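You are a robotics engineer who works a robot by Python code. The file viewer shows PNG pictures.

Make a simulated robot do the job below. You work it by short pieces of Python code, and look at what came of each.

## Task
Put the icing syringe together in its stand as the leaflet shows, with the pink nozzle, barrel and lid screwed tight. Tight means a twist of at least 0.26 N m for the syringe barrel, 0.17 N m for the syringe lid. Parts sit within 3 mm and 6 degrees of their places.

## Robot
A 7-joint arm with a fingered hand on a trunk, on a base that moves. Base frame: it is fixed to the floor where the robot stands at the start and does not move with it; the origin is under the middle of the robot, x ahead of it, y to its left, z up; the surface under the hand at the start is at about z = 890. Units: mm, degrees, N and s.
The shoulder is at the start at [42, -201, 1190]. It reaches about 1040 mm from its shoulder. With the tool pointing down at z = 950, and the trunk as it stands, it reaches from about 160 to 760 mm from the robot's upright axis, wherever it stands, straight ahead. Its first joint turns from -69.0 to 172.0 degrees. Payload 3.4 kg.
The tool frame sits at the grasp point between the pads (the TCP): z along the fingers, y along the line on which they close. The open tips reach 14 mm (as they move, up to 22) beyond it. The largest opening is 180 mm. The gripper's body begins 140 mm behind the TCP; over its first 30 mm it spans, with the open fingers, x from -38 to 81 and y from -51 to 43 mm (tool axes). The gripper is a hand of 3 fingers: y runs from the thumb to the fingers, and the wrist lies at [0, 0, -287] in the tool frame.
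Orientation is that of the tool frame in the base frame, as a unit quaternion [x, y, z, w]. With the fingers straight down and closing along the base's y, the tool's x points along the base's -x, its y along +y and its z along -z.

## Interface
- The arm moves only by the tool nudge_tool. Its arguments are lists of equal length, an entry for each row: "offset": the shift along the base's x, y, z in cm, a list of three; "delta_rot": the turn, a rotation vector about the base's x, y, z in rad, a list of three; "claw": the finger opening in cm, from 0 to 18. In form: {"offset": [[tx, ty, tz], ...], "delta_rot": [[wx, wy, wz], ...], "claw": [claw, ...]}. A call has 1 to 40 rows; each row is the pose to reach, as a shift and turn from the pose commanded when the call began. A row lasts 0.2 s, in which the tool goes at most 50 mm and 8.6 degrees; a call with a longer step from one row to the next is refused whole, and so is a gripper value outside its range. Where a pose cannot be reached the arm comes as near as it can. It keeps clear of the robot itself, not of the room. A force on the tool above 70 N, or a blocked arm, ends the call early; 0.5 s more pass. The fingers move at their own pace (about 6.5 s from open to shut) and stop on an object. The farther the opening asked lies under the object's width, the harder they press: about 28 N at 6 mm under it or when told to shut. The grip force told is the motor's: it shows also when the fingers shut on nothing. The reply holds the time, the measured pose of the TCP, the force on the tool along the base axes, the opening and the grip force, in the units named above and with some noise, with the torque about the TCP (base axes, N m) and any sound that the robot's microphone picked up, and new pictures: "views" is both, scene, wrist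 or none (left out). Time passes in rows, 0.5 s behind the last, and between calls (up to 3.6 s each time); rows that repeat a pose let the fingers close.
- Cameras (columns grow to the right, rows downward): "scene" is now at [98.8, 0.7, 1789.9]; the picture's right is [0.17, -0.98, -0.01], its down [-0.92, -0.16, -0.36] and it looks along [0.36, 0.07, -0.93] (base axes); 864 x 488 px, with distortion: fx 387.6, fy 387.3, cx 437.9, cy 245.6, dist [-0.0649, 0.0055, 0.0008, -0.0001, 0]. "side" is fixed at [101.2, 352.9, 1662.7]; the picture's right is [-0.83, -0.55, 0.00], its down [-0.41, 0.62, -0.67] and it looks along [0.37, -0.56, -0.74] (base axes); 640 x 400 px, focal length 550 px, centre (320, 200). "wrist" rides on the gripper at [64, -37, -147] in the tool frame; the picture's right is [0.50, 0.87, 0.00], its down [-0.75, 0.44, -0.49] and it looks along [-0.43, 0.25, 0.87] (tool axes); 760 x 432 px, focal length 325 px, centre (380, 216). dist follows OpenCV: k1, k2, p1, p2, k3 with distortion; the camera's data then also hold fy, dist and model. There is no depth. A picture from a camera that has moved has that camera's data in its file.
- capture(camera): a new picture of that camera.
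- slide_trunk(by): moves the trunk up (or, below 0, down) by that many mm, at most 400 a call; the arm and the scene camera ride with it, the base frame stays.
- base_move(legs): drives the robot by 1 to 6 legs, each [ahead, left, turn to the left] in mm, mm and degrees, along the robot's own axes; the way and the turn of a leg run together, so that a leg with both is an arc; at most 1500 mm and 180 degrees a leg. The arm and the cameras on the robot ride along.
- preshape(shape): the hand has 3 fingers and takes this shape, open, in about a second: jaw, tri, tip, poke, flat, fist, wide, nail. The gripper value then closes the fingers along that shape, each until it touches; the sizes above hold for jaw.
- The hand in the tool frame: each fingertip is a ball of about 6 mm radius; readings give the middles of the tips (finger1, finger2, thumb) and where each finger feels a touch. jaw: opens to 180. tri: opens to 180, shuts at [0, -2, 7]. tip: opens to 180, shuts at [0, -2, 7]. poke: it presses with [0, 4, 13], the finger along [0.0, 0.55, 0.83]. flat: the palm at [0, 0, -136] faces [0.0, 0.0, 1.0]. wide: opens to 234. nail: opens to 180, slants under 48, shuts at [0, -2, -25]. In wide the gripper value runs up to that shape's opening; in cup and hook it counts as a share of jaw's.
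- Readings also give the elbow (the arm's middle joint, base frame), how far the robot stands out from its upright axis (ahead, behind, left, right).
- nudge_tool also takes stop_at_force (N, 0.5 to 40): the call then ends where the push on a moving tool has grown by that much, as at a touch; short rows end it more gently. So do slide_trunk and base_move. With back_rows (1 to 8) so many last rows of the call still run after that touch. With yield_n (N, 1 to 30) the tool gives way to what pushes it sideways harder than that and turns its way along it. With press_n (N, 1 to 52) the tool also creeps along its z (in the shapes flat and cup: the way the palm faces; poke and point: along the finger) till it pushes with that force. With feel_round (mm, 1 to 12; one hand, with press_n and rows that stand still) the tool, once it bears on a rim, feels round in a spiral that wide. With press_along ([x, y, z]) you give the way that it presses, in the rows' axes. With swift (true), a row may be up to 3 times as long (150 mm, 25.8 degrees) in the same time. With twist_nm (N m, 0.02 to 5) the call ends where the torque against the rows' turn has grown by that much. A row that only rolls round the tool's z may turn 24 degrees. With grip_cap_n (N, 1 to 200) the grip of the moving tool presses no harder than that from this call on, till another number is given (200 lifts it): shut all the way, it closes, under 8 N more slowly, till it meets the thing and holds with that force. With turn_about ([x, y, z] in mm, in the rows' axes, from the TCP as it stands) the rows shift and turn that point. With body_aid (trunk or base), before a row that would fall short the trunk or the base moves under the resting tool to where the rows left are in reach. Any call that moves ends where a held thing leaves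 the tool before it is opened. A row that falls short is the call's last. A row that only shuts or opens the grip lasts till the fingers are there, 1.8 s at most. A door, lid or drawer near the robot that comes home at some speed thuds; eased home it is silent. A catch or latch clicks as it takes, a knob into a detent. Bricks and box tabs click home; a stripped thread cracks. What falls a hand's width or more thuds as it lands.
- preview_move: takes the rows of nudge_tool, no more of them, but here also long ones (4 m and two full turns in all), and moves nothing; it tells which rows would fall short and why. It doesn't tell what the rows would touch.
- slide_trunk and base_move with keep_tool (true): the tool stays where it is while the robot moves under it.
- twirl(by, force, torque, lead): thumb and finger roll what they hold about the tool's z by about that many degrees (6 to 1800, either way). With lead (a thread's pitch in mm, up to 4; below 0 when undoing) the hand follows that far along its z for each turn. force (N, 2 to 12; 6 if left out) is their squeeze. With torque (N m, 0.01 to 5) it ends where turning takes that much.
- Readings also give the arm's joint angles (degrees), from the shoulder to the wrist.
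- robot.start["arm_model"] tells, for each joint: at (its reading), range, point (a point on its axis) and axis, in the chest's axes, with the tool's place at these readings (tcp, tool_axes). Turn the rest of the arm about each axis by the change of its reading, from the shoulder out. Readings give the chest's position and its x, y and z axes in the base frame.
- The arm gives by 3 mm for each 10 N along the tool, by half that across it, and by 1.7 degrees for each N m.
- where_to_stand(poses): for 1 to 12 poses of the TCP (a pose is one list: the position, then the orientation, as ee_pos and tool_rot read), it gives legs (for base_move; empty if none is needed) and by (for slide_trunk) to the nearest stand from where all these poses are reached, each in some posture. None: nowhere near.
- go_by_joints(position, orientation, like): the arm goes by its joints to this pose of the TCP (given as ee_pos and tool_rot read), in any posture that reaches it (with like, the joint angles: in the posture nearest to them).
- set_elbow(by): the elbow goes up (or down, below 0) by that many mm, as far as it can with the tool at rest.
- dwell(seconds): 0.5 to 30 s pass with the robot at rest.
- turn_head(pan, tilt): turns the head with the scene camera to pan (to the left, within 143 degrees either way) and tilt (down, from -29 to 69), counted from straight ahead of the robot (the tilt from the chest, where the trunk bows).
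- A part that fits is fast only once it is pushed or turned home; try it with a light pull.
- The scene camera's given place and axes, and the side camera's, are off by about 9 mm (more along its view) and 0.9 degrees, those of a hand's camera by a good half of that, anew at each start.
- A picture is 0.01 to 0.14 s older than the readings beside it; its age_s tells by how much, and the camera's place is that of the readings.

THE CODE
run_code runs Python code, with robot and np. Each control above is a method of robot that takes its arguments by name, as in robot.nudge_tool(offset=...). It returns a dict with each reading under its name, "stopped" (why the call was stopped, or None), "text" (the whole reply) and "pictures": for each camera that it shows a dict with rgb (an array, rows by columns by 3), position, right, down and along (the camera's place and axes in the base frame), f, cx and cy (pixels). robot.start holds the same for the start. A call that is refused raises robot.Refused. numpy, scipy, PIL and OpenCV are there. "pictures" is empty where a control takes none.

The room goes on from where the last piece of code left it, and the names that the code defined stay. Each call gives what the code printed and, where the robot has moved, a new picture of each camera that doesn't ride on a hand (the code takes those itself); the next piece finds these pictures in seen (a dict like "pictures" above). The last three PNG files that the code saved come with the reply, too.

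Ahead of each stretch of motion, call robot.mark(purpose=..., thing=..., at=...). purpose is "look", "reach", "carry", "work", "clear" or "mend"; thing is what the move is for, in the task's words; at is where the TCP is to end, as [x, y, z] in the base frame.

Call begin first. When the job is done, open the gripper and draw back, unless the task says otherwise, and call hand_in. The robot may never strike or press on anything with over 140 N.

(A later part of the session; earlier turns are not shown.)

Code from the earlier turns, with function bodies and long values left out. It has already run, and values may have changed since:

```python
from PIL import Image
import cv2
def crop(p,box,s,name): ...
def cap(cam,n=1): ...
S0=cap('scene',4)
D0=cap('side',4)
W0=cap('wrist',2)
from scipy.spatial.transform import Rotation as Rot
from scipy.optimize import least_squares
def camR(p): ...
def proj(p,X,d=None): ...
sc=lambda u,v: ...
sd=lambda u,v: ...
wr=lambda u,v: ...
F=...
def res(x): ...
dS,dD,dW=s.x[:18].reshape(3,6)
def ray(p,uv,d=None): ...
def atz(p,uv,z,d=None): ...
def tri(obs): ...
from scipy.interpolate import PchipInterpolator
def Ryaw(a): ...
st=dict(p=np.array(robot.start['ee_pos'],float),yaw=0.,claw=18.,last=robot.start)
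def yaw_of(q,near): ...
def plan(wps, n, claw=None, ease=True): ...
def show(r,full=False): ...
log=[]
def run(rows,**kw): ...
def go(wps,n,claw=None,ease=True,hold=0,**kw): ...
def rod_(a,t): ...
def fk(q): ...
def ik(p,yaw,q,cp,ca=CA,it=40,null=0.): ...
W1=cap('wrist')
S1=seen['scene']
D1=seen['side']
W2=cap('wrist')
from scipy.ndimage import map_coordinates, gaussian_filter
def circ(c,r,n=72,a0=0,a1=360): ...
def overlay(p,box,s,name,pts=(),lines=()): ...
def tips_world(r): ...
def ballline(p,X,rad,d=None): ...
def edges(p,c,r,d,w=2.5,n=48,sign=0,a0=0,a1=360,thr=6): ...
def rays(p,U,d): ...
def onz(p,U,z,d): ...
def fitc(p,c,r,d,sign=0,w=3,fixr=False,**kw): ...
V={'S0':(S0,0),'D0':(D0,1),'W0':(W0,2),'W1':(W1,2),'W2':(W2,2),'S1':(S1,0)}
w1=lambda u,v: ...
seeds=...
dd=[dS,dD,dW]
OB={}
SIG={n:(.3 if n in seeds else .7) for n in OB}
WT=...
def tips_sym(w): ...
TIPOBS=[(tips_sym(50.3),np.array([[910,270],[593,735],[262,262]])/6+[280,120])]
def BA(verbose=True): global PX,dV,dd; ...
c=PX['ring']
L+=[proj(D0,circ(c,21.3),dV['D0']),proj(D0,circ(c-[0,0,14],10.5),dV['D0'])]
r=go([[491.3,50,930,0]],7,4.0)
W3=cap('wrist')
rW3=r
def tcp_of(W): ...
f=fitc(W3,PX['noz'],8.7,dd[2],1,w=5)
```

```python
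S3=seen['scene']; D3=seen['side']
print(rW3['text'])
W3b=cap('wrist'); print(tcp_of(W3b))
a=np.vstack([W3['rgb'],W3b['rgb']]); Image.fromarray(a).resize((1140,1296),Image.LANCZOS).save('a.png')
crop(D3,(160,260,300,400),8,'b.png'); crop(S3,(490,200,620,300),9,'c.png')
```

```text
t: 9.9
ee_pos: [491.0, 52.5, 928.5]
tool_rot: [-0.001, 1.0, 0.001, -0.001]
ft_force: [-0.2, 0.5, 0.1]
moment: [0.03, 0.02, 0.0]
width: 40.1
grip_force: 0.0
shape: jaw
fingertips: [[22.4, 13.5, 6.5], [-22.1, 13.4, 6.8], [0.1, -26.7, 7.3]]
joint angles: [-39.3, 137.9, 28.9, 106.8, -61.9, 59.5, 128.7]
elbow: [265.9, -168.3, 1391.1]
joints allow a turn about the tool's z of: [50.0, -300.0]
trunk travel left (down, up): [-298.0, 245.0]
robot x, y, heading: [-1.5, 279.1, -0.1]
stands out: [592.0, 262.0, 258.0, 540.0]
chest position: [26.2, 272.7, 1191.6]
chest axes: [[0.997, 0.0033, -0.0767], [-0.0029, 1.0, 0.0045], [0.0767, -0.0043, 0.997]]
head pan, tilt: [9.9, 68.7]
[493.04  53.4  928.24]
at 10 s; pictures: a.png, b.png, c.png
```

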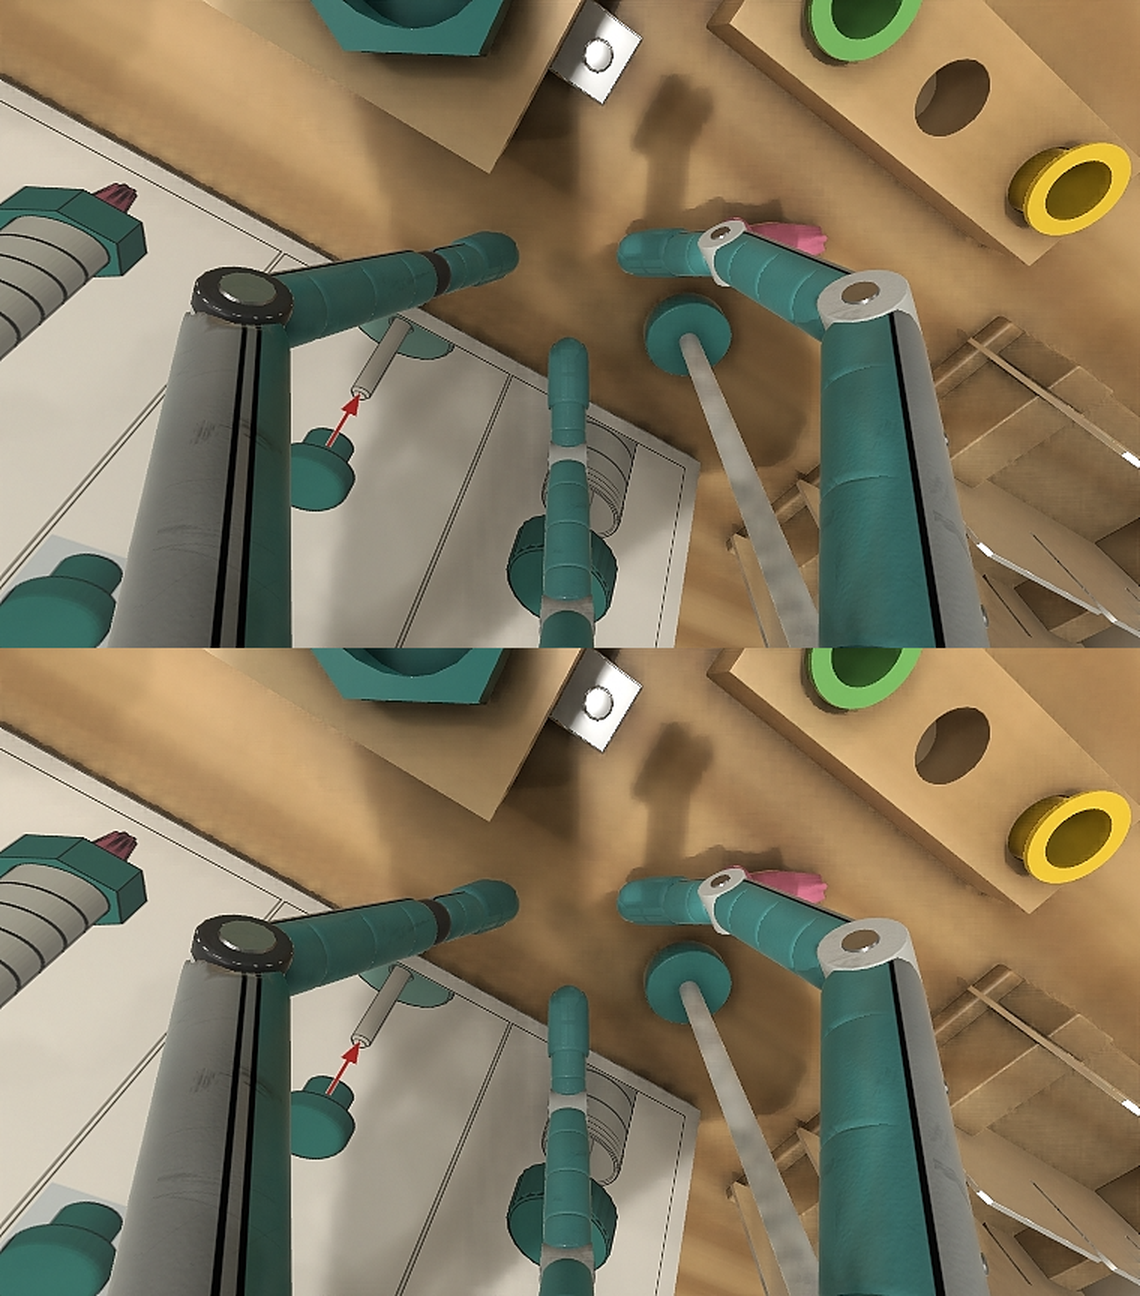

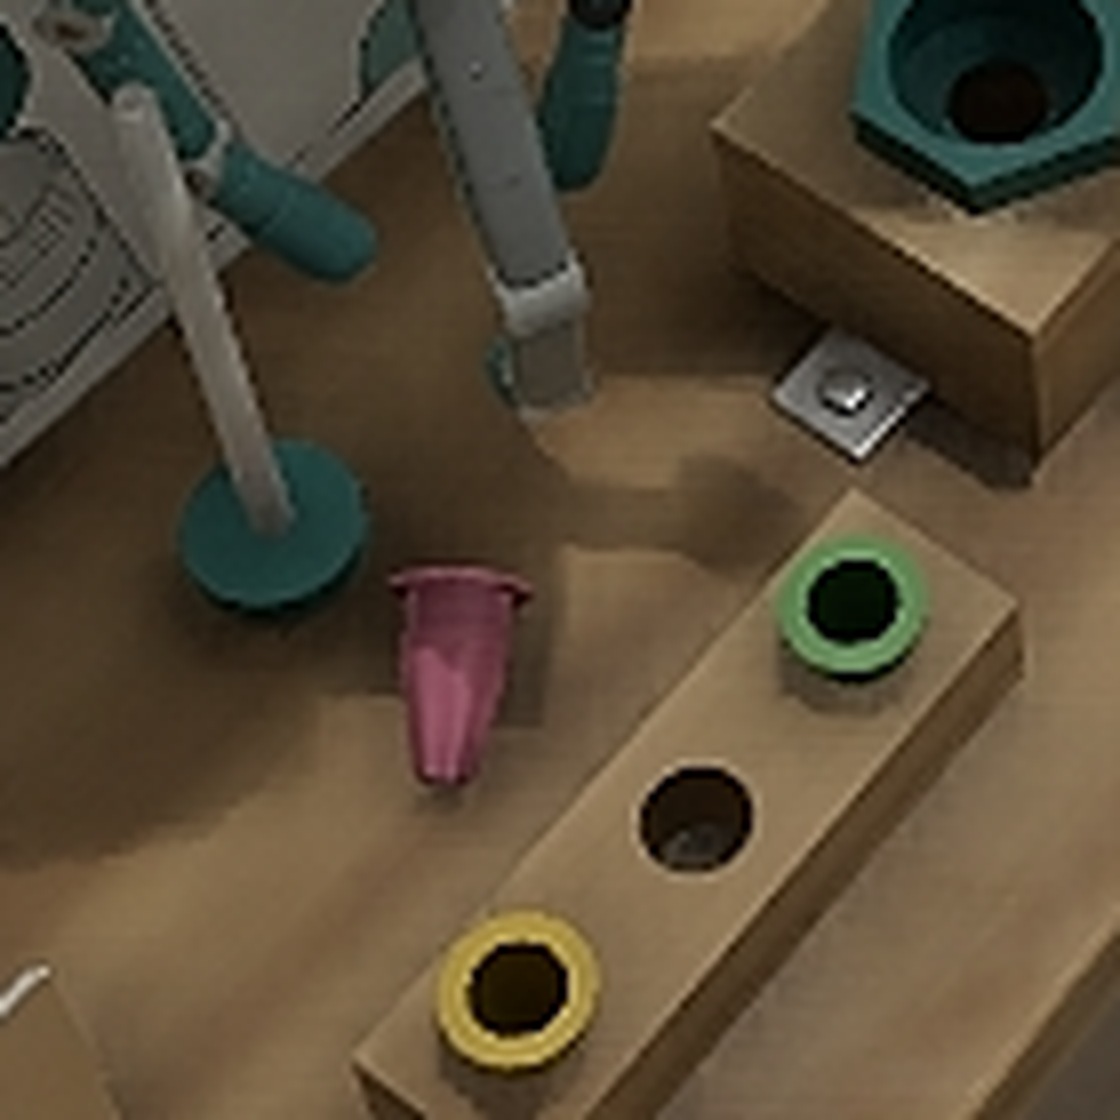

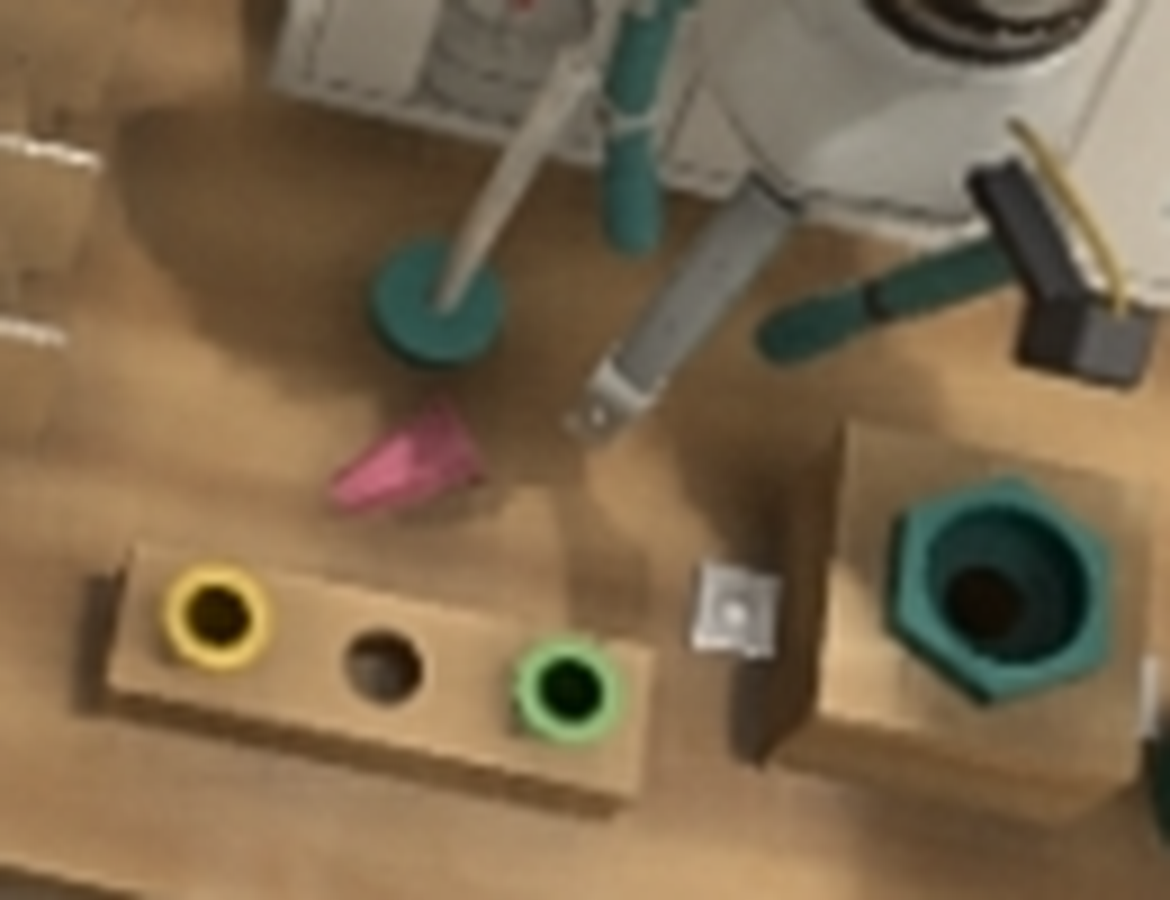

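```python
V['W3']=(W3,2)
w3=lambda u,v:np.array([u/1.5,v/1.5])
for n,r_,uv in [('yel',8.7,w3(1079,189)),('hole',10.2,w3(952,97)),('green',8.7,w3(867,7))]:
    f=fitc(W3,atz(W3,uv,PX[n][2],dd[2]),r_,dd[2],1,w=3); print(n,f[:2],len(f[2]),f[3]); OB[n]['W3']=proj(W3,f[0],dd[2])[0]
OB['bFL']['W3']=w3(489,173); OB['scrL']['W3']=w3(599,54)
OB['rk1']={'W3':w3(724,26),'W2':wr(744,41),'D0':sd(535,906),'S0':sc(384,488)}
OB['rk2']={'W3':w3(1029,266),'W2':wr(992,236),'D0':sd(221,1261),'S0':sc(47,422)}
SIG.update(rk1=.8,rk2=.8)
BA()
for k in dV: print(k,(dV[k]-dd[V[k][1]])[:3]@camR(V[k][0]))
for k in ['W1','W2','W3','D0']:
    for z in (899,902): print(k,fitc(V[k][0],[495.3,112.3,z],17.3,dV[k],w=3)[:2])
d3=lambda u,v:np.array([160+u/8,260+v/8]); s3=lambda u,v:np.array([490+u/9,200+v/9])
for z in (903,905): print('flange ends',atz(D3,d3(388,582),z,dV['D0']),atz(D3,d3(535,592),z,dV['D0']))
print('tip',tri([(D3,d3(442,783),dV['D0']),(W3,w3(822,245),dV['W3']),(S3,s3(334,499),dV['S1'])]))
crop(W3,(460,125,580,195),10,'a.png'); crop(D3,(200,322,236,366),24,'b.png'); crop(W3,(440,0,760,200),4,'c.png')
```

```text
yel (array([386.11, 167.55, 931.57]), np.float64(8.790610083653563)) 48 0.06327804438047568
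hole (array([384.37, 122.09, 919.52]), np.float64(10.362235317861213)) 48 0.05463329479331236
green (array([382.52,  76.74, 931.62]), np.float64(8.94081373971525)) 22 0.02225688016627725
cost 47.16674068745955 98
[[-0.69  5.4   8.12 -0.69 -0.5  -0.3 ]
 [-3.75  4.77 -2.16 -0.23  0.05 -0.14]
 [ 1.51  0.74 -0.51 -0.13 -0.2   0.41]]
noz [492.74  50.77 926.21] [1.2  0.87 2.54]
ring [423.64 -26.16 948.41] [1.11 0.85 2.41]
bar [ 471.65 -211.09 1000.16] [1.17 0.82 2.24]
yel [385.39 166.73 931.42] [1.11 1.12 2.32]
green [381.84  76.15 931.43] [1.06 0.91 2.3 ]
hole [383.64 121.45 919.27] [1.09 1.02 2.34]
lid [ 397.75 -113.63  905.75] [1.17 0.9  2.43]
rod [ 496.62  113.19 1043.81] [1.24 1.15 2.2 ]
knob [ 367.51 -200.13  908.59] [1.31 1.05 2.66]
bFL [465.5   12.57 936.3 ] [1.2  0.81 2.93]
bFR [461.12 -67.17 939.48] [1.32 1.01 2.62]
bNR [381.62 -63.64 938.07] [1.2  1.02 2.56]
bNL [384.09  16.07 938.62] [2.02 1.77 4.63]
scrL [424.55  26.37 895.41] [1.11 0.88 3.1 ]
rk1 [401.33  52.29 916.59] [1.11 0.97 2.84]
rk2 [406.07 188.84 919.08] [1.17 1.39 2.5 ]
tips [-0.14 -0.77 -0.04 -0.66  0.63  1.39]
S0 [-0.07 -0.06 -0.03]
D0 [ 0.01  0.05 -0.02]
W0 [0.17 0.09 0.05]
W1 [-0.18 -0.36 -0.08]
W2 [0.78 0.63 0.26]
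S1 [ 0.04  0.06 -0.01]
W3 [-0.62 -0.36 -0.08]
W1 (array([497.44, 114.32, 899.  ]), np.float64(17.730872274126607))
W1 (array([496.22, 112.76, 902.  ]), np.float64(17.64400202363445))
W2 (array([497.34, 114.85, 899.  ]), np.float64(17.91650436832672))
W2 (array([496.49, 113.55, 902.  ]), np.float64(17.702125502022998))
W3 (array([497.21, 115.1 , 899.  ]), np.float64(17.89669582482417))
W3 (array([496.02, 113.45, 902.  ]), np.float64(17.587285156754344))
D0 (array([497.87, 112.7 , 899.  ]), np.float64(17.625371547266333))
D0 (array([496.27, 113.64, 902.  ]), np.float64(17.56055550075064))
flange ends [468.97 111.22 903.  ] [444.34  97.27 903.  ]
flange ends [468.   111.87 905.  ] [443.43  97.96 905.  ]
tip [436.46 135.11 896.55]
at 10 s; pictures: a.png, b.png, c.png
```

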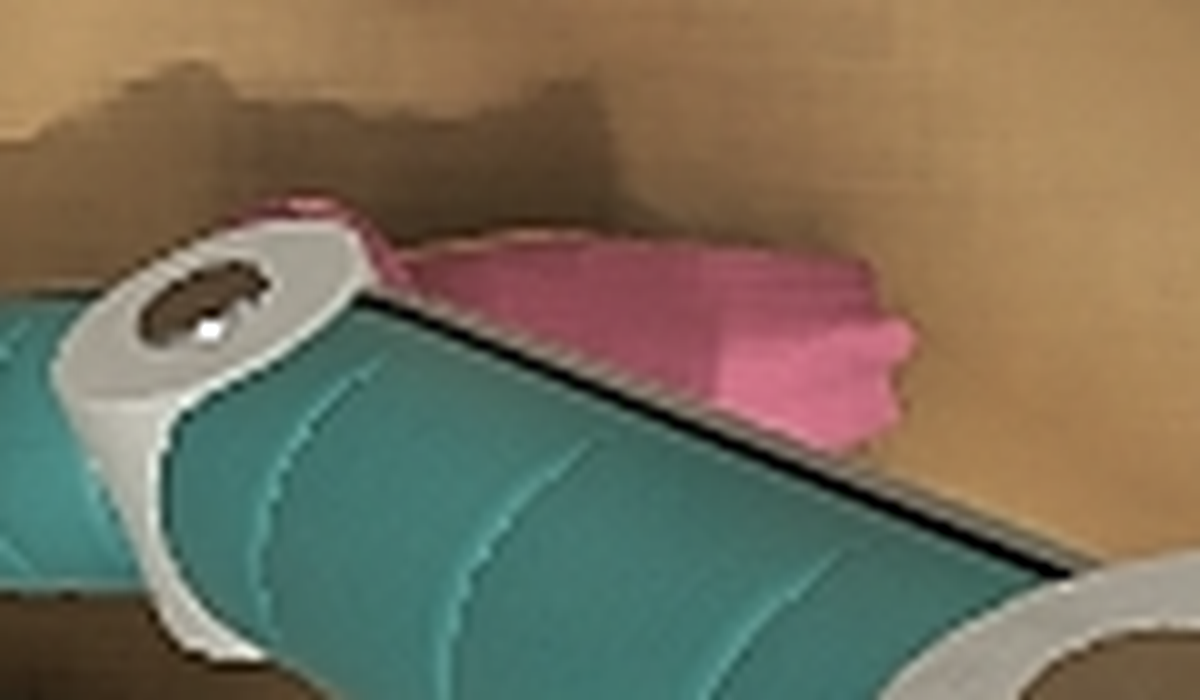

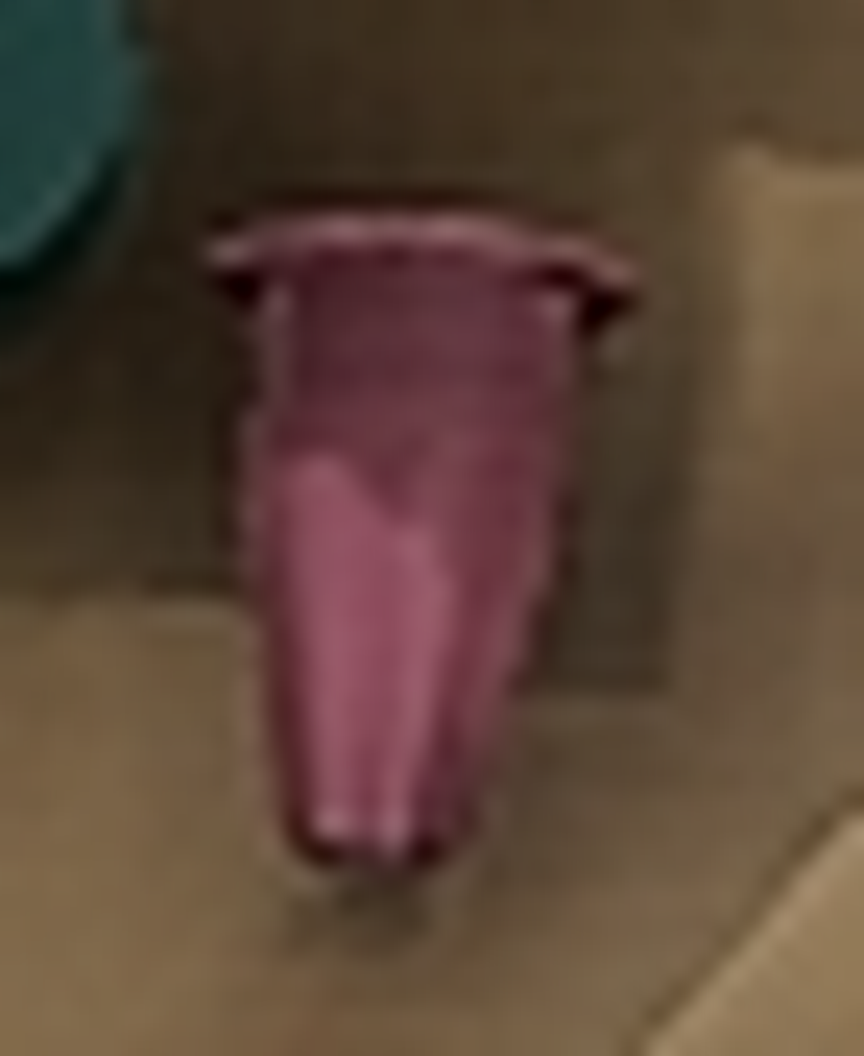

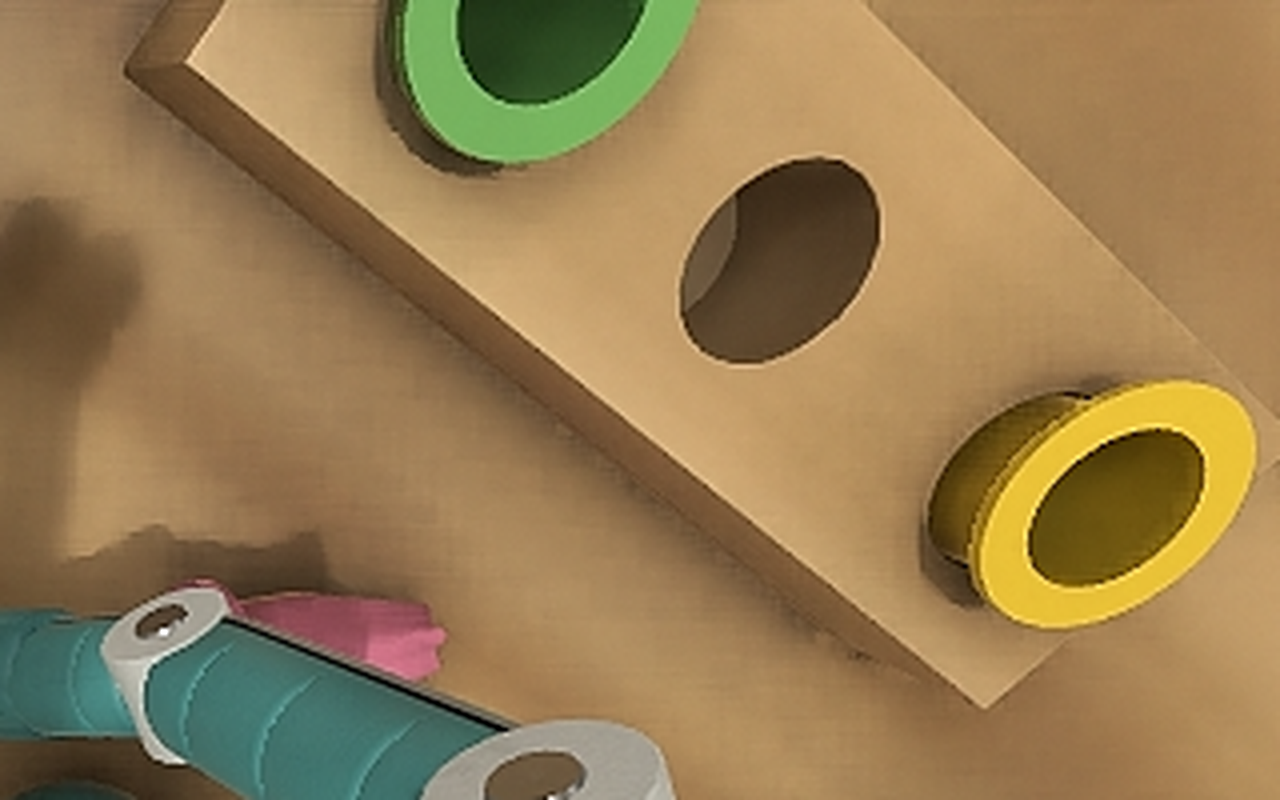

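```python
def onplane(uv,n,c):
    o,v=ray(WT,uv,dd[2]); t=(c-o@n)/(v@n); X=o+t*v; return X
n1=np.array([.5,-.866,0]); e1=np.array([.866,.5,0])
for nm,uv in [('kn40',w3(859,292)),('dj40',(460+20.3,125+30.2)),('kn50',wr(935,307)),('dj50',wr(784,242)),('kn60',wr(953,303)),('dj60',wr(800,234)),('kn180',wr(1038,293)),('dj180',wr(958,169))]:
    print(nm,[(round(onplane(uv,n1,c)@e1,1),round(onplane(uv,n1,c)[2],1)) for c in (6,8,10)])
print('f2 widths px', (592-545)/1.5, (586-550)/1.5)
PROF=[(0,13.6),(1.8,13.6),(1.8,10),(14,10),(37.3,5)]
def nozpts(m,ax,prof=PROF):
    ax=np.array(ax,float); ax/=np.linalg.norm(ax); u=np.cross(ax,[0.01,0,1]); u/=np.linalg.norm(u); v=np.cross(ax,u); a=np.linspace(0,2*np.pi,40,endpoint=False)
    return [np.array(m)+ax*s+R*(np.outer(np.cos(a),u)+np.outer(np.sin(a),v)) for s,R in prof]
def axdir(h,e): h,e=np.radians([h,e]); return np.array([np.cos(h)*np.cos(e),np.sin(h)*np.cos(e),-np.sin(e)])
m=np.array([457,103.6,903.3]); ax=axdir(122,13.6)
overlay(D3,(200,322,236,366),24,'a.png',lines=[proj(D3,X,dV['D0']) for X in nozpts(m,ax)])
overlay(W3,(460,125,580,195),10,'b.png',lines=[proj(W3,X,dV['W3']) for X in nozpts(m,ax)])
crop(D1,(250,60,380,190),9,'c.png')
# table height from rack's bottom corner
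o,v=ray(W3,(440+125/4,70/4),dV['W3']); 
for z in (886,889,892): print(o+v*(z-o[2])/v[2])
print(atz(W3,(440+187/4,62/4),919.2,dV['W3']))
for z in (886,889,892): print(atz(D0,(200+809/9,240+692/9),z,dV['D0']))
print(atz(D0,(200+806/9,240+557/9),938.4,dV['D0']))
```

```text
kn40 [(np.float64(62.5), np.float64(-72.0)), (np.float64(61.7), np.float64(-74.7)), (np.float64(60.8), np.float64(-77.3))]
dj40 [(np.float64(50.9), np.float64(-23.6)), (np.float64(50.4), np.float64(-28.0)), (np.float64(50.0), np.float64(-32.4))]
kn50 [(np.float64(65.0), np.float64(-72.9)), (np.float64(64.1), np.float64(-75.6)), (np.float64(63.1), np.float64(-78.2))]
dj50 [(np.float64(54.7), np.float64(-24.5)), (np.float64(54.1), np.float64(-28.9)), (np.float64(53.5), np.float64(-33.2))]
kn60 [(np.float64(67.3), np.float64(-73.9)), (np.float64(66.2), np.float64(-76.5)), (np.float64(65.2), np.float64(-79.1))]
dj60 [(np.float64(58.7), np.float64(-24.7)), (np.float64(58.0), np.float64(-29.0)), (np.float64(57.3), np.float64(-33.4))]
kn180 [(np.float64(75.7), np.float64(-79.8)), (np.float64(74.4), np.float64(-82.2)), (np.float64(73.1), np.float64(-84.6))]
dj180 [(np.float64(91.7), np.float64(-32.4)), (np.float64(89.8), np.float64(-36.5)), (np.float64(87.9), np.float64(-40.5))]
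f2 widths px 31.333333333333332 24.0
[399.66  54.05 886.  ]
[400.11  53.46 889.  ]
[400.56  52.87 892.  ]
[400.89  52.65 919.2 ]
[388.15  12.51 886.  ]
[387.04  13.85 889.  ]
[385.93  15.19 892.  ]
[384.23  15.38 938.4 ]
at 10 s; pictures: a.png, b.png, c.png
```

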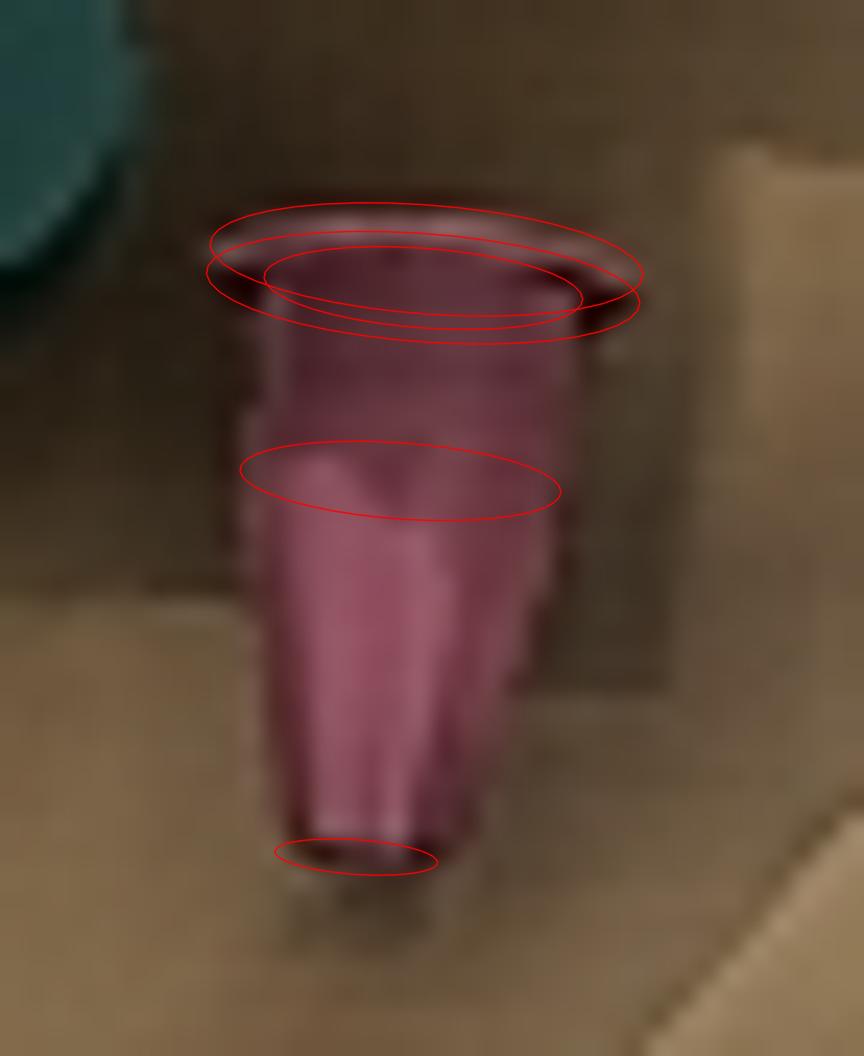

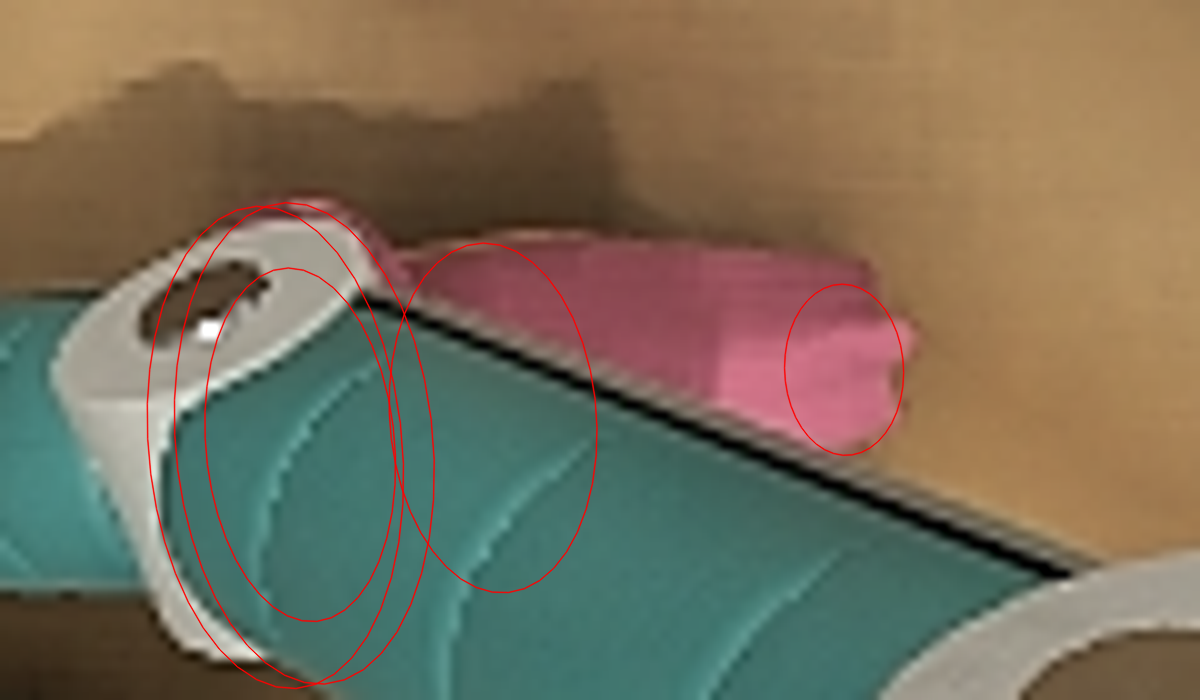

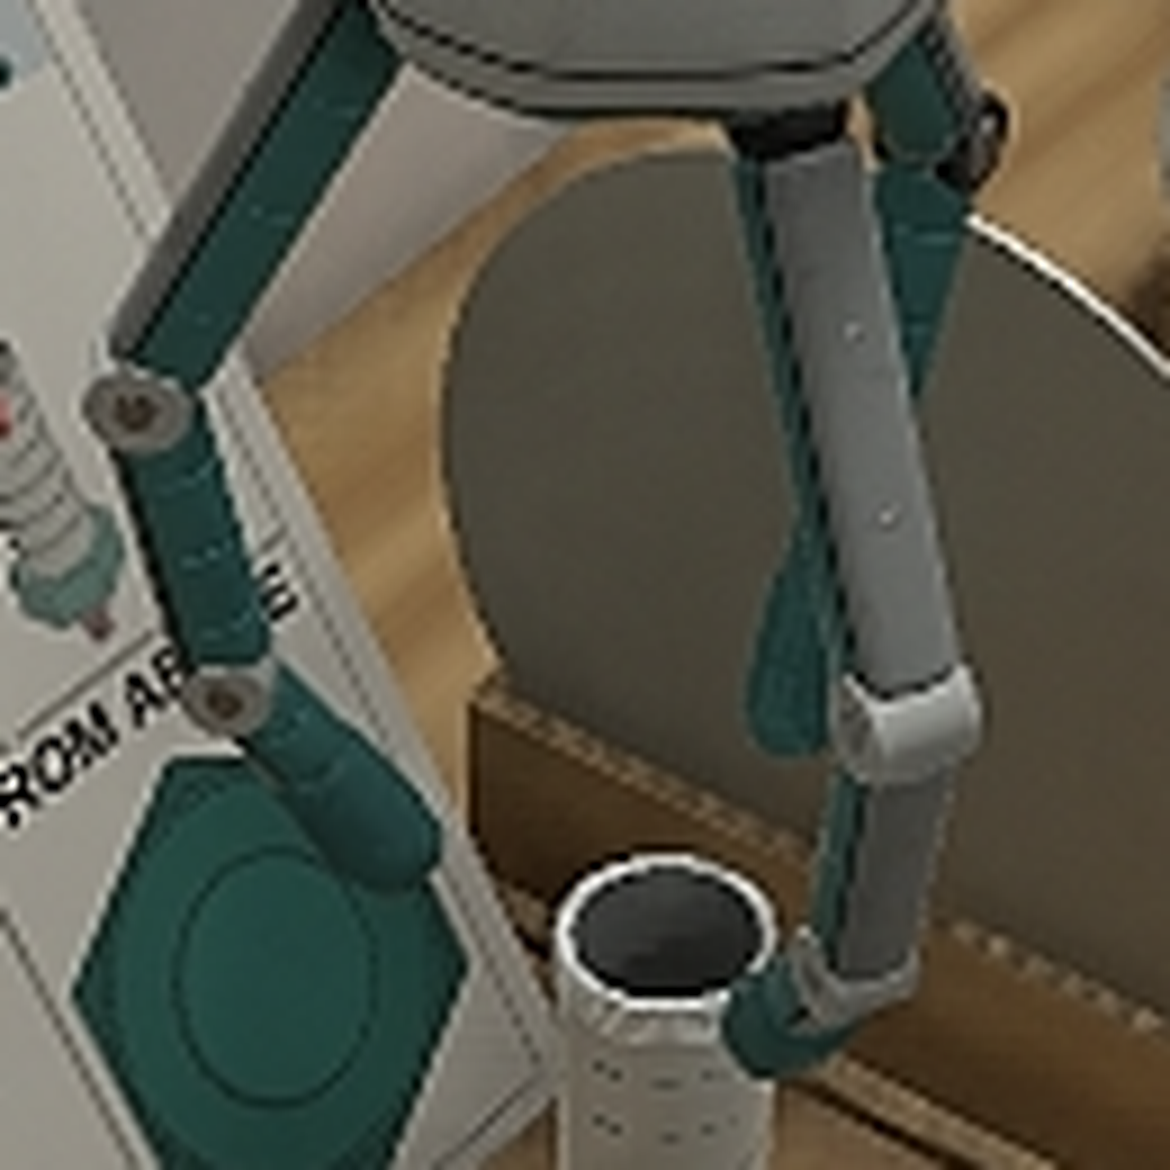

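```python
def Rpose(yaw,tilt=0,tdir=0):
    t=np.radians(tdir); return Rot.from_rotvec(np.radians(tilt)*np.array([-np.sin(t),np.cos(t),0]))*Ryaw(yaw)
def R6(w): # w=[x,y,z,yaw,tx,ty]  wrist leans toward (tx,ty) degrees
    return Rot.from_rotvec(np.radians([-w[5],w[4],0]))*Ryaw(w[3])
def hand(wd):
    r=wd/2+6; dj=np.interp(wd,[0,40,60,180],[33,50.7,58.4,91]),np.interp(wd,[0,40,60,180],[-25,-25,-26,-34]); kn=np.interp(wd,[0,40,60,180],[52,62,66.5,75]),np.interp(wd,[0,40,60,180],[-71,-74,-76,-82])
    out=[];lab=[]
    for nm,a in [('f1',30),('f2',150),('th',270)]:
        e=np.array([np.cos(np.radians(a)),np.sin(np.radians(a))])
        ch=np.array([[r,7,6.5],[r+(dj[0]-r)*.15,7+(dj[1]-7)*.15,8],[*dj,8],[*kn,9],[28,-138,9]])
        for i in range(4):
            for t in np.linspace(0,1,4 if i==0 else 14):
                q=ch[i]*(1-t)+ch[i+1]*t; out.append([*(e*q[0]),q[1],q[2]]); lab.append(nm+str(i))
    for z in (-140,-160,-190):
        for a in np.radians(np.arange(0,360,10)):
            rr=min(43,38/np.cos((a+np.pi/6)%(np.pi/3)-np.pi/6)); out.append([rr*np.cos(a),rr*np.sin(a),z,0]); lab.append('body')
    for z in (-220,-260,-300,-340): out.append([0,0,z,50]); lab.append('wrist')
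    out.append([70,-41,-160,28]); lab.append('cam')
    return np.array(out),lab
def sd_cyl(X,c,r,z0,z1):
    d=np.c_[np.linalg.norm(X[:,:2]-c[:2],axis=1)-r,np.maximum(z0-X[:,2],X[:,2]-z1)]; return np.linalg.norm(np.maximum(d,0),axis=1)+np.minimum(d.max(1),0)
def sd_box(X,c,h,a):
    d=np.abs(Rot.from_euler('z',-a,degrees=True).apply(X-c))-h; return np.linalg.norm(np.maximum(d,0),axis=1)+np.minimum(d.max(1),0)
ln=np.cross(np.array([669,-266,1160.])-[700,151,1160],np.array([552,162,897.])-[700,151,1160]); ln/=np.linalg.norm(ln); ln*=-np.sign(ln[0])
OBST={'rack':lambda X:sd_box(X,[383.6,121.4,905],[20,68.5,14.3],-2.2),
'green':lambda X:sd_cyl(X,PX['green'],13.6,919,931.5),'yel':lambda X:sd_cyl(X,PX['yel'],13.6,919,931.5),
'rod':lambda X:sd_cyl(X,np.array([496.5,113.3]),4,890,1044.5),'pis':lambda X:sd_cyl(X,np.array([496.4,113.4]),17.6,890,902),
'block':lambda X:sd_box(X,[423.5,-26,914],[40,40,24.5],-2.2),
'ring':lambda X:np.maximum(sd_cyl(X,PX['ring'],29,930,948.4),-sd_cyl(X,PX['ring'],21.3,934,1100)),
'leaf':lambda X:np.maximum((X-[700,151,1160])@ln,X[:,2]-1162),
'disc':lambda X:sd_cyl(X[:,[0,2,1]],np.array([466,1028]),107,-295,-283)}
def clear(Q,wd,skip=()):
    best={}
    for i,w in enumerate(np.atleast_2d(Q)):
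        H,lab=hand(wd if np.isscalar(wd) else wd[i]); X=w[:3]+R6(w).apply(H[:,:3])
        for n,f in OBST.items():
            if n in skip: continue
            d=f(X)-H[:,3]; k=d.argmin()
            if n not in best or d[k]<best[n][0]: best[n]=(round(float(d[k]),1),lab[k],i)
    return {n:b for n,b in best.items() if b[0]<30}
cur=dict(w=np.array([492,52.8,928.3,0,0,0.]),claw=4.0)
def plan6(wps,n,claw=None,ease=True,hold=0):
    W=np.array([cur['w']]+[list(w)+[0]*(6-len(w)) for w in wps],float)
    d=np.sqrt((np.diff(W[:,:3],axis=0)**2).sum(1)+((np.diff(W[:,3:],axis=0)*[2,4,4])**2).sum(1))+1e-6
    s=np.r_[0,np.cumsum(d)]; s/=s[-1]; f=PchipInterpolator(s,W)
    t=(np.arange(n)+.5)/n; v=np.sin(np.minimum(1,np.minimum(t,1-t)/.25)*np.pi/2) if ease else np.ones(n)
    Q=f(np.clip(np.cumsum(v)/v.sum(),0,1)); Q=np.r_[Q,np.repeat(Q[-1:],hold,0)]
    return rows_of(Q,claw),Q
def rows_of(Q,claw=None):
    c=cur['claw'] if claw is None else claw; c=[float(c)]*len(Q) if np.isscalar(c) else (list(map(float,c))+[float(c[-1])]*len(Q))[:len(Q)]
    Ri=R6(cur['w']).inv(); rv=[]
    for w in Q:
        if np.allclose(w[4:],cur['w'][4:],atol=1e-9): rv.append((-R6(w).apply([0,0,1])*np.radians(w[3]-cur['w'][3])).tolist())
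        else: rv.append((R6(w)*Ri).as_rotvec().tolist())
    return dict(offset=((Q[:,:3]-cur['w'][:3])/10).tolist(),delta_rot=rv,claw=c)
def w_of(pos,R,near):
    up=-R.apply([0,0,1]); t=np.degrees(np.arccos(np.clip(up[2],-1,1))); h=up[:2]/(np.linalg.norm(up[:2])+1e-12)*t
    return np.r_[pos,yaw_of((Rot.from_rotvec(np.radians([-h[1],h[0],0])).inv()*R).as_quat(),near),h]
def run6(rows,Q,quiet=False,**kw):
    r=robot.nudge_tool(**rows,**kw); log.append((Q,kw,r)); cur['claw']=rows['claw'][-1]; cur['r']=r
    m=w_of(r['ee_pos'],Rot.from_quat(r['tool_rot']),125-r['joint angles'][6]); cur['m']=m
    cur['w']=Q[-1].copy() if (r['stopped'] is None and 'press_n' not in kw and 'yield_n' not in kw) else m.copy()
    if not quiet: show(r); print('  aim',Q[-1],'\n  is ',m)
    return r
def go6(wps,n,claw=None,ease=True,hold=0,**kw):
    rows,Q=plan6(wps,n,claw,ease,hold); return run6(rows,Q,**kw)
m=np.array([456.2,105,904.5]); ax=axdir(123.5,12.6)
def grasp_pose(m,hd,tilt,off=(0,0,0)):
    ax=axdir(hd,12.6); lat=axdir(hd-90,0); G=m+ax*(17-off[0])+lat*off[1]+[0,0,off[2]]
    w=np.r_[0,0,0,hd-90,tilt]; w[:3]=G-R6(w).apply([0,0,7]); return w
for tl in [(0,0),(0,7),(2,8),(2,10),(4,10),(0,12)]:
    w=grasp_pose(m,123.5,tl,(3.5,2,1.5)); print(tl,w,clear(w,34)); print('     ',clear(grasp_pose(m,123.5,tl,(0,0,1.5)),22),(w[:3]+R6(w).apply(tips_sym(34)))[:,2])
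w=grasp_pose(m,123.5,(2,9),(3.5,2,1.5))
rows,Q=plan6([[472,50,950,16,0,0],[442,72,962,33,0,2],list(w+[0,0,32,0,0,0])],16,3.4,hold=2)
print(clear(Q,40)); print(robot.preview_move(**rows)['text'])
```

```text
(0, 0) [450.6  117.09 910.06  33.5    0.     0.  ] {'rack': (1.1, 'f11', 0), 'green': (21.9, 'f11', 0), 'rod': (5.8, 'body', 0), 'pis': (11.5, 'th0', 0)}
      {'rack': (2.1, 'f11', 0), 'green': (24.3, 'f12', 0), 'rod': (7.2, 'body', 0), 'pis': (14.7, 'th0', 0)} [903.06 903.06 903.06]
(0, 7) [450.6  117.94 910.    33.5    0.     7.  ] {'rack': (1.1, 'f11', 0), 'green': (25.4, 'f11', 0), 'rod': (11.0, 'body', 0), 'pis': (12.1, 'th0', 0)}
      {'rack': (2.1, 'f11', 0), 'green': (27.9, 'f11', 0), 'yel': (28.5, 'f12', 0), 'rod': (14.0, 'body', 0), 'pis': (15.0, 'th0', 0)} [903.23 900.55 905.39]
(2, 8) [450.84 118.06 909.98  33.5    2.     8.  ] {'rack': (2.6, 'f11', 0), 'green': (26.7, 'f11', 0), 'rod': (7.9, 'body', 0), 'pis': (11.8, 'th0', 0)}
      {'rack': (3.5, 'f11', 0), 'green': (29.2, 'f11', 0), 'yel': (28.5, 'f12', 0), 'rod': (10.7, 'body', 0), 'pis': (14.8, 'th0', 0)} [904.05 899.83 905.28]
(2, 10) [450.84 118.31 909.94  33.5    2.    10.  ] {'rack': (2.5, 'f11', 0), 'green': (27.7, 'f11', 0), 'yel': (28.9, 'f12', 0), 'rod': (8.1, 'th3', 0), 'pis': (12.0, 'th0', 0)}
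      {'rack': (3.5, 'f11', 0), 'yel': (27.4, 'f12', 0), 'rod': (11.1, 'th3', 0), 'pis': (14.9, 'th0', 0)} [904.1  899.13 905.94]
(4, 10) [451.08 118.3  909.93  33.5    4.    10.  ] {'rack': (4.0, 'f11', 0), 'green': (28.7, 'f11', 0), 'yel': (29.7, 'f12', 0), 'rod': (4.1, 'th3', 0), 'pis': (11.7, 'th0', 0)}
      {'rack': (4.8, 'f11', 0), 'yel': (28.1, 'f12', 0), 'rod': (7.2, 'th3', 0), 'pis': (14.6, 'th0', 0)} [904.89 898.77 905.5 ]
(0, 12) [450.6  118.55 909.9   33.5    0.    12.  ] {'rack': (1.0, 'f11', 0), 'green': (27.9, 'f11', 0), 'yel': (26.9, 'f12', 0), 'rod': (10.2, 'th3', 0), 'pis': (12.6, 'th0', 0)}
      {'rack': (1.9, 'f11', 0), 'yel': (25.3, 'f12', 0), 'rod': (13.1, 'th3', 0), 'pis': (15.3, 'th0', 0)} [903.35 898.78 907.04]
{'rack': (20.1, 'f10', 17), 'green': (23.4, 'f10', 11), 'rod': (-5.3, 'f22', 6), 'block': (11.9, 'th0', 5)}
every row is in reach
fingertips at the last pose, as now bent (base frame): [[423.0, 114.0, 936.0], [461.0, 139.0, 930.0], [463.0, 94.0, 937.0]]
at 10 s; pictures: scene, side
```

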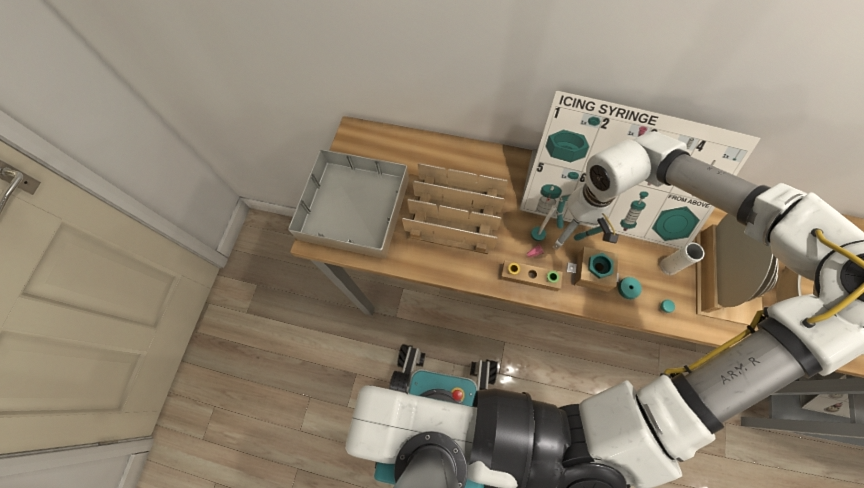

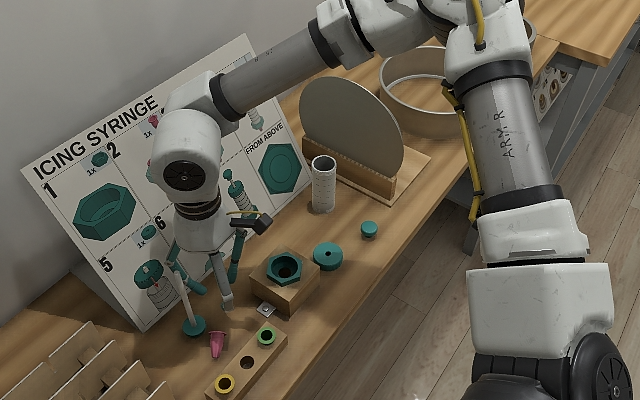

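```python
w=grasp_pose(m,123.5,(1.5,6),(3.5,2,1.5))
rows,Q=plan6([[462,49,958,0,0,0],[424,58,970,14,0,0],[424,100,964,32,0,4],list(w+[0,0,32,0,0,0])],18,3.6,hold=2)
cl=clear(Q,40); print(cl)
assert cl['rod'][0]>12 and min(v[0] for v in cl.values())>8
robot.mark(purpose='mend',thing='pink nozzle',at=[451,118,909])
r=run6(rows,Q)
W4=cap('wrist'); D4=cap('side'); print(tcp_of(W4))
overlay(W4,(0,0,760,432),1.6,'a.png'); overlay(W4,(310,110,450,250),7,'b.png',lines=[proj(W4,X,dd[2]) for X in nozpts(m,ax)])
```

```text
{'rack': (19.7, 'f10', 15), 'green': (22.4, 'f10', 11), 'rod': (13.6, 'f22', 6), 'block': (6.7, 'th0', 3), 'ring': (19.3, 'th1', 5)}
Traceback (most recent call last):
  File "code16", line 5, in <module>
    assert cl['rod'][0]>12 and min(v[0] for v in cl.values())>8
           ^^^^^^^^^^^^^^^^^^^^^^^^^^^^^^^^^^^^^^^^^^^^^^^^^^^^
AssertionError
at 10 s; pictures: none, as the robot has not moved
```

```python
rows,Q=plan6([[464,48,968,0,0,0],[424,56,980,13,0,0],[424,100,968,32,0,4],list(w+[0,0,32,0,0,0])],18,3.6,hold=2)
cl=clear(Q,40); print(cl)
assert cl['rod'][0]>12 and min(v[0] for v in cl.values())>8
robot.mark(purpose='mend',thing='pink nozzle',at=[451,118,909])
r=run6(rows,Q)
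W4=cap('wrist'); D4=cap('side'); print(tcp_of(W4))
overlay(W4,(0,0,760,432),1.6,'a.png'); overlay(W4,(310,110,450,250),7,'b.png',lines=[proj(W4,X,dd[2]) for X in nozpts(m,ax)])
```

```text
{'rack': (19.8, 'f10', 17), 'green': (25.5, 'f10', 13), 'rod': (15.8, 'f22', 6), 'block': (12.0, 'th0', 2), 'ring': (25.5, 'th0', 5)}
stopped: None
  t 14.1
  ee_pos [449.8, 115.3, 940.9]
  tool_rot [-0.288, 0.956, -0.045, -0.027]
  ft_force [0.6, -0.1, -0.1]
  mean force [-0.01, 0.24, -0.21]
  moment [0.01, 0.0, 0.02]
  width 37.0
  grip_force 0.1
  fingertips [[20.7, 11.8, 7.1], [-20.6, 11.3, 6.8], [0.2, -24.0, 7.0]]
  joint angles [-45.2, 142.8, 43.6, 111.8, -67.5, 69.0, 113.1]
  joints allow a turn about the tool's z of [60.0, -290.0]
  aim [450.78 117.82 942.01  33.5    1.5    6.  ] 
  is  [449.8  115.3  940.9   33.53   1.48   5.83]
[449.89 116.96 942.04]
at 14 s; pictures: scene, side, a.png, b.png
```

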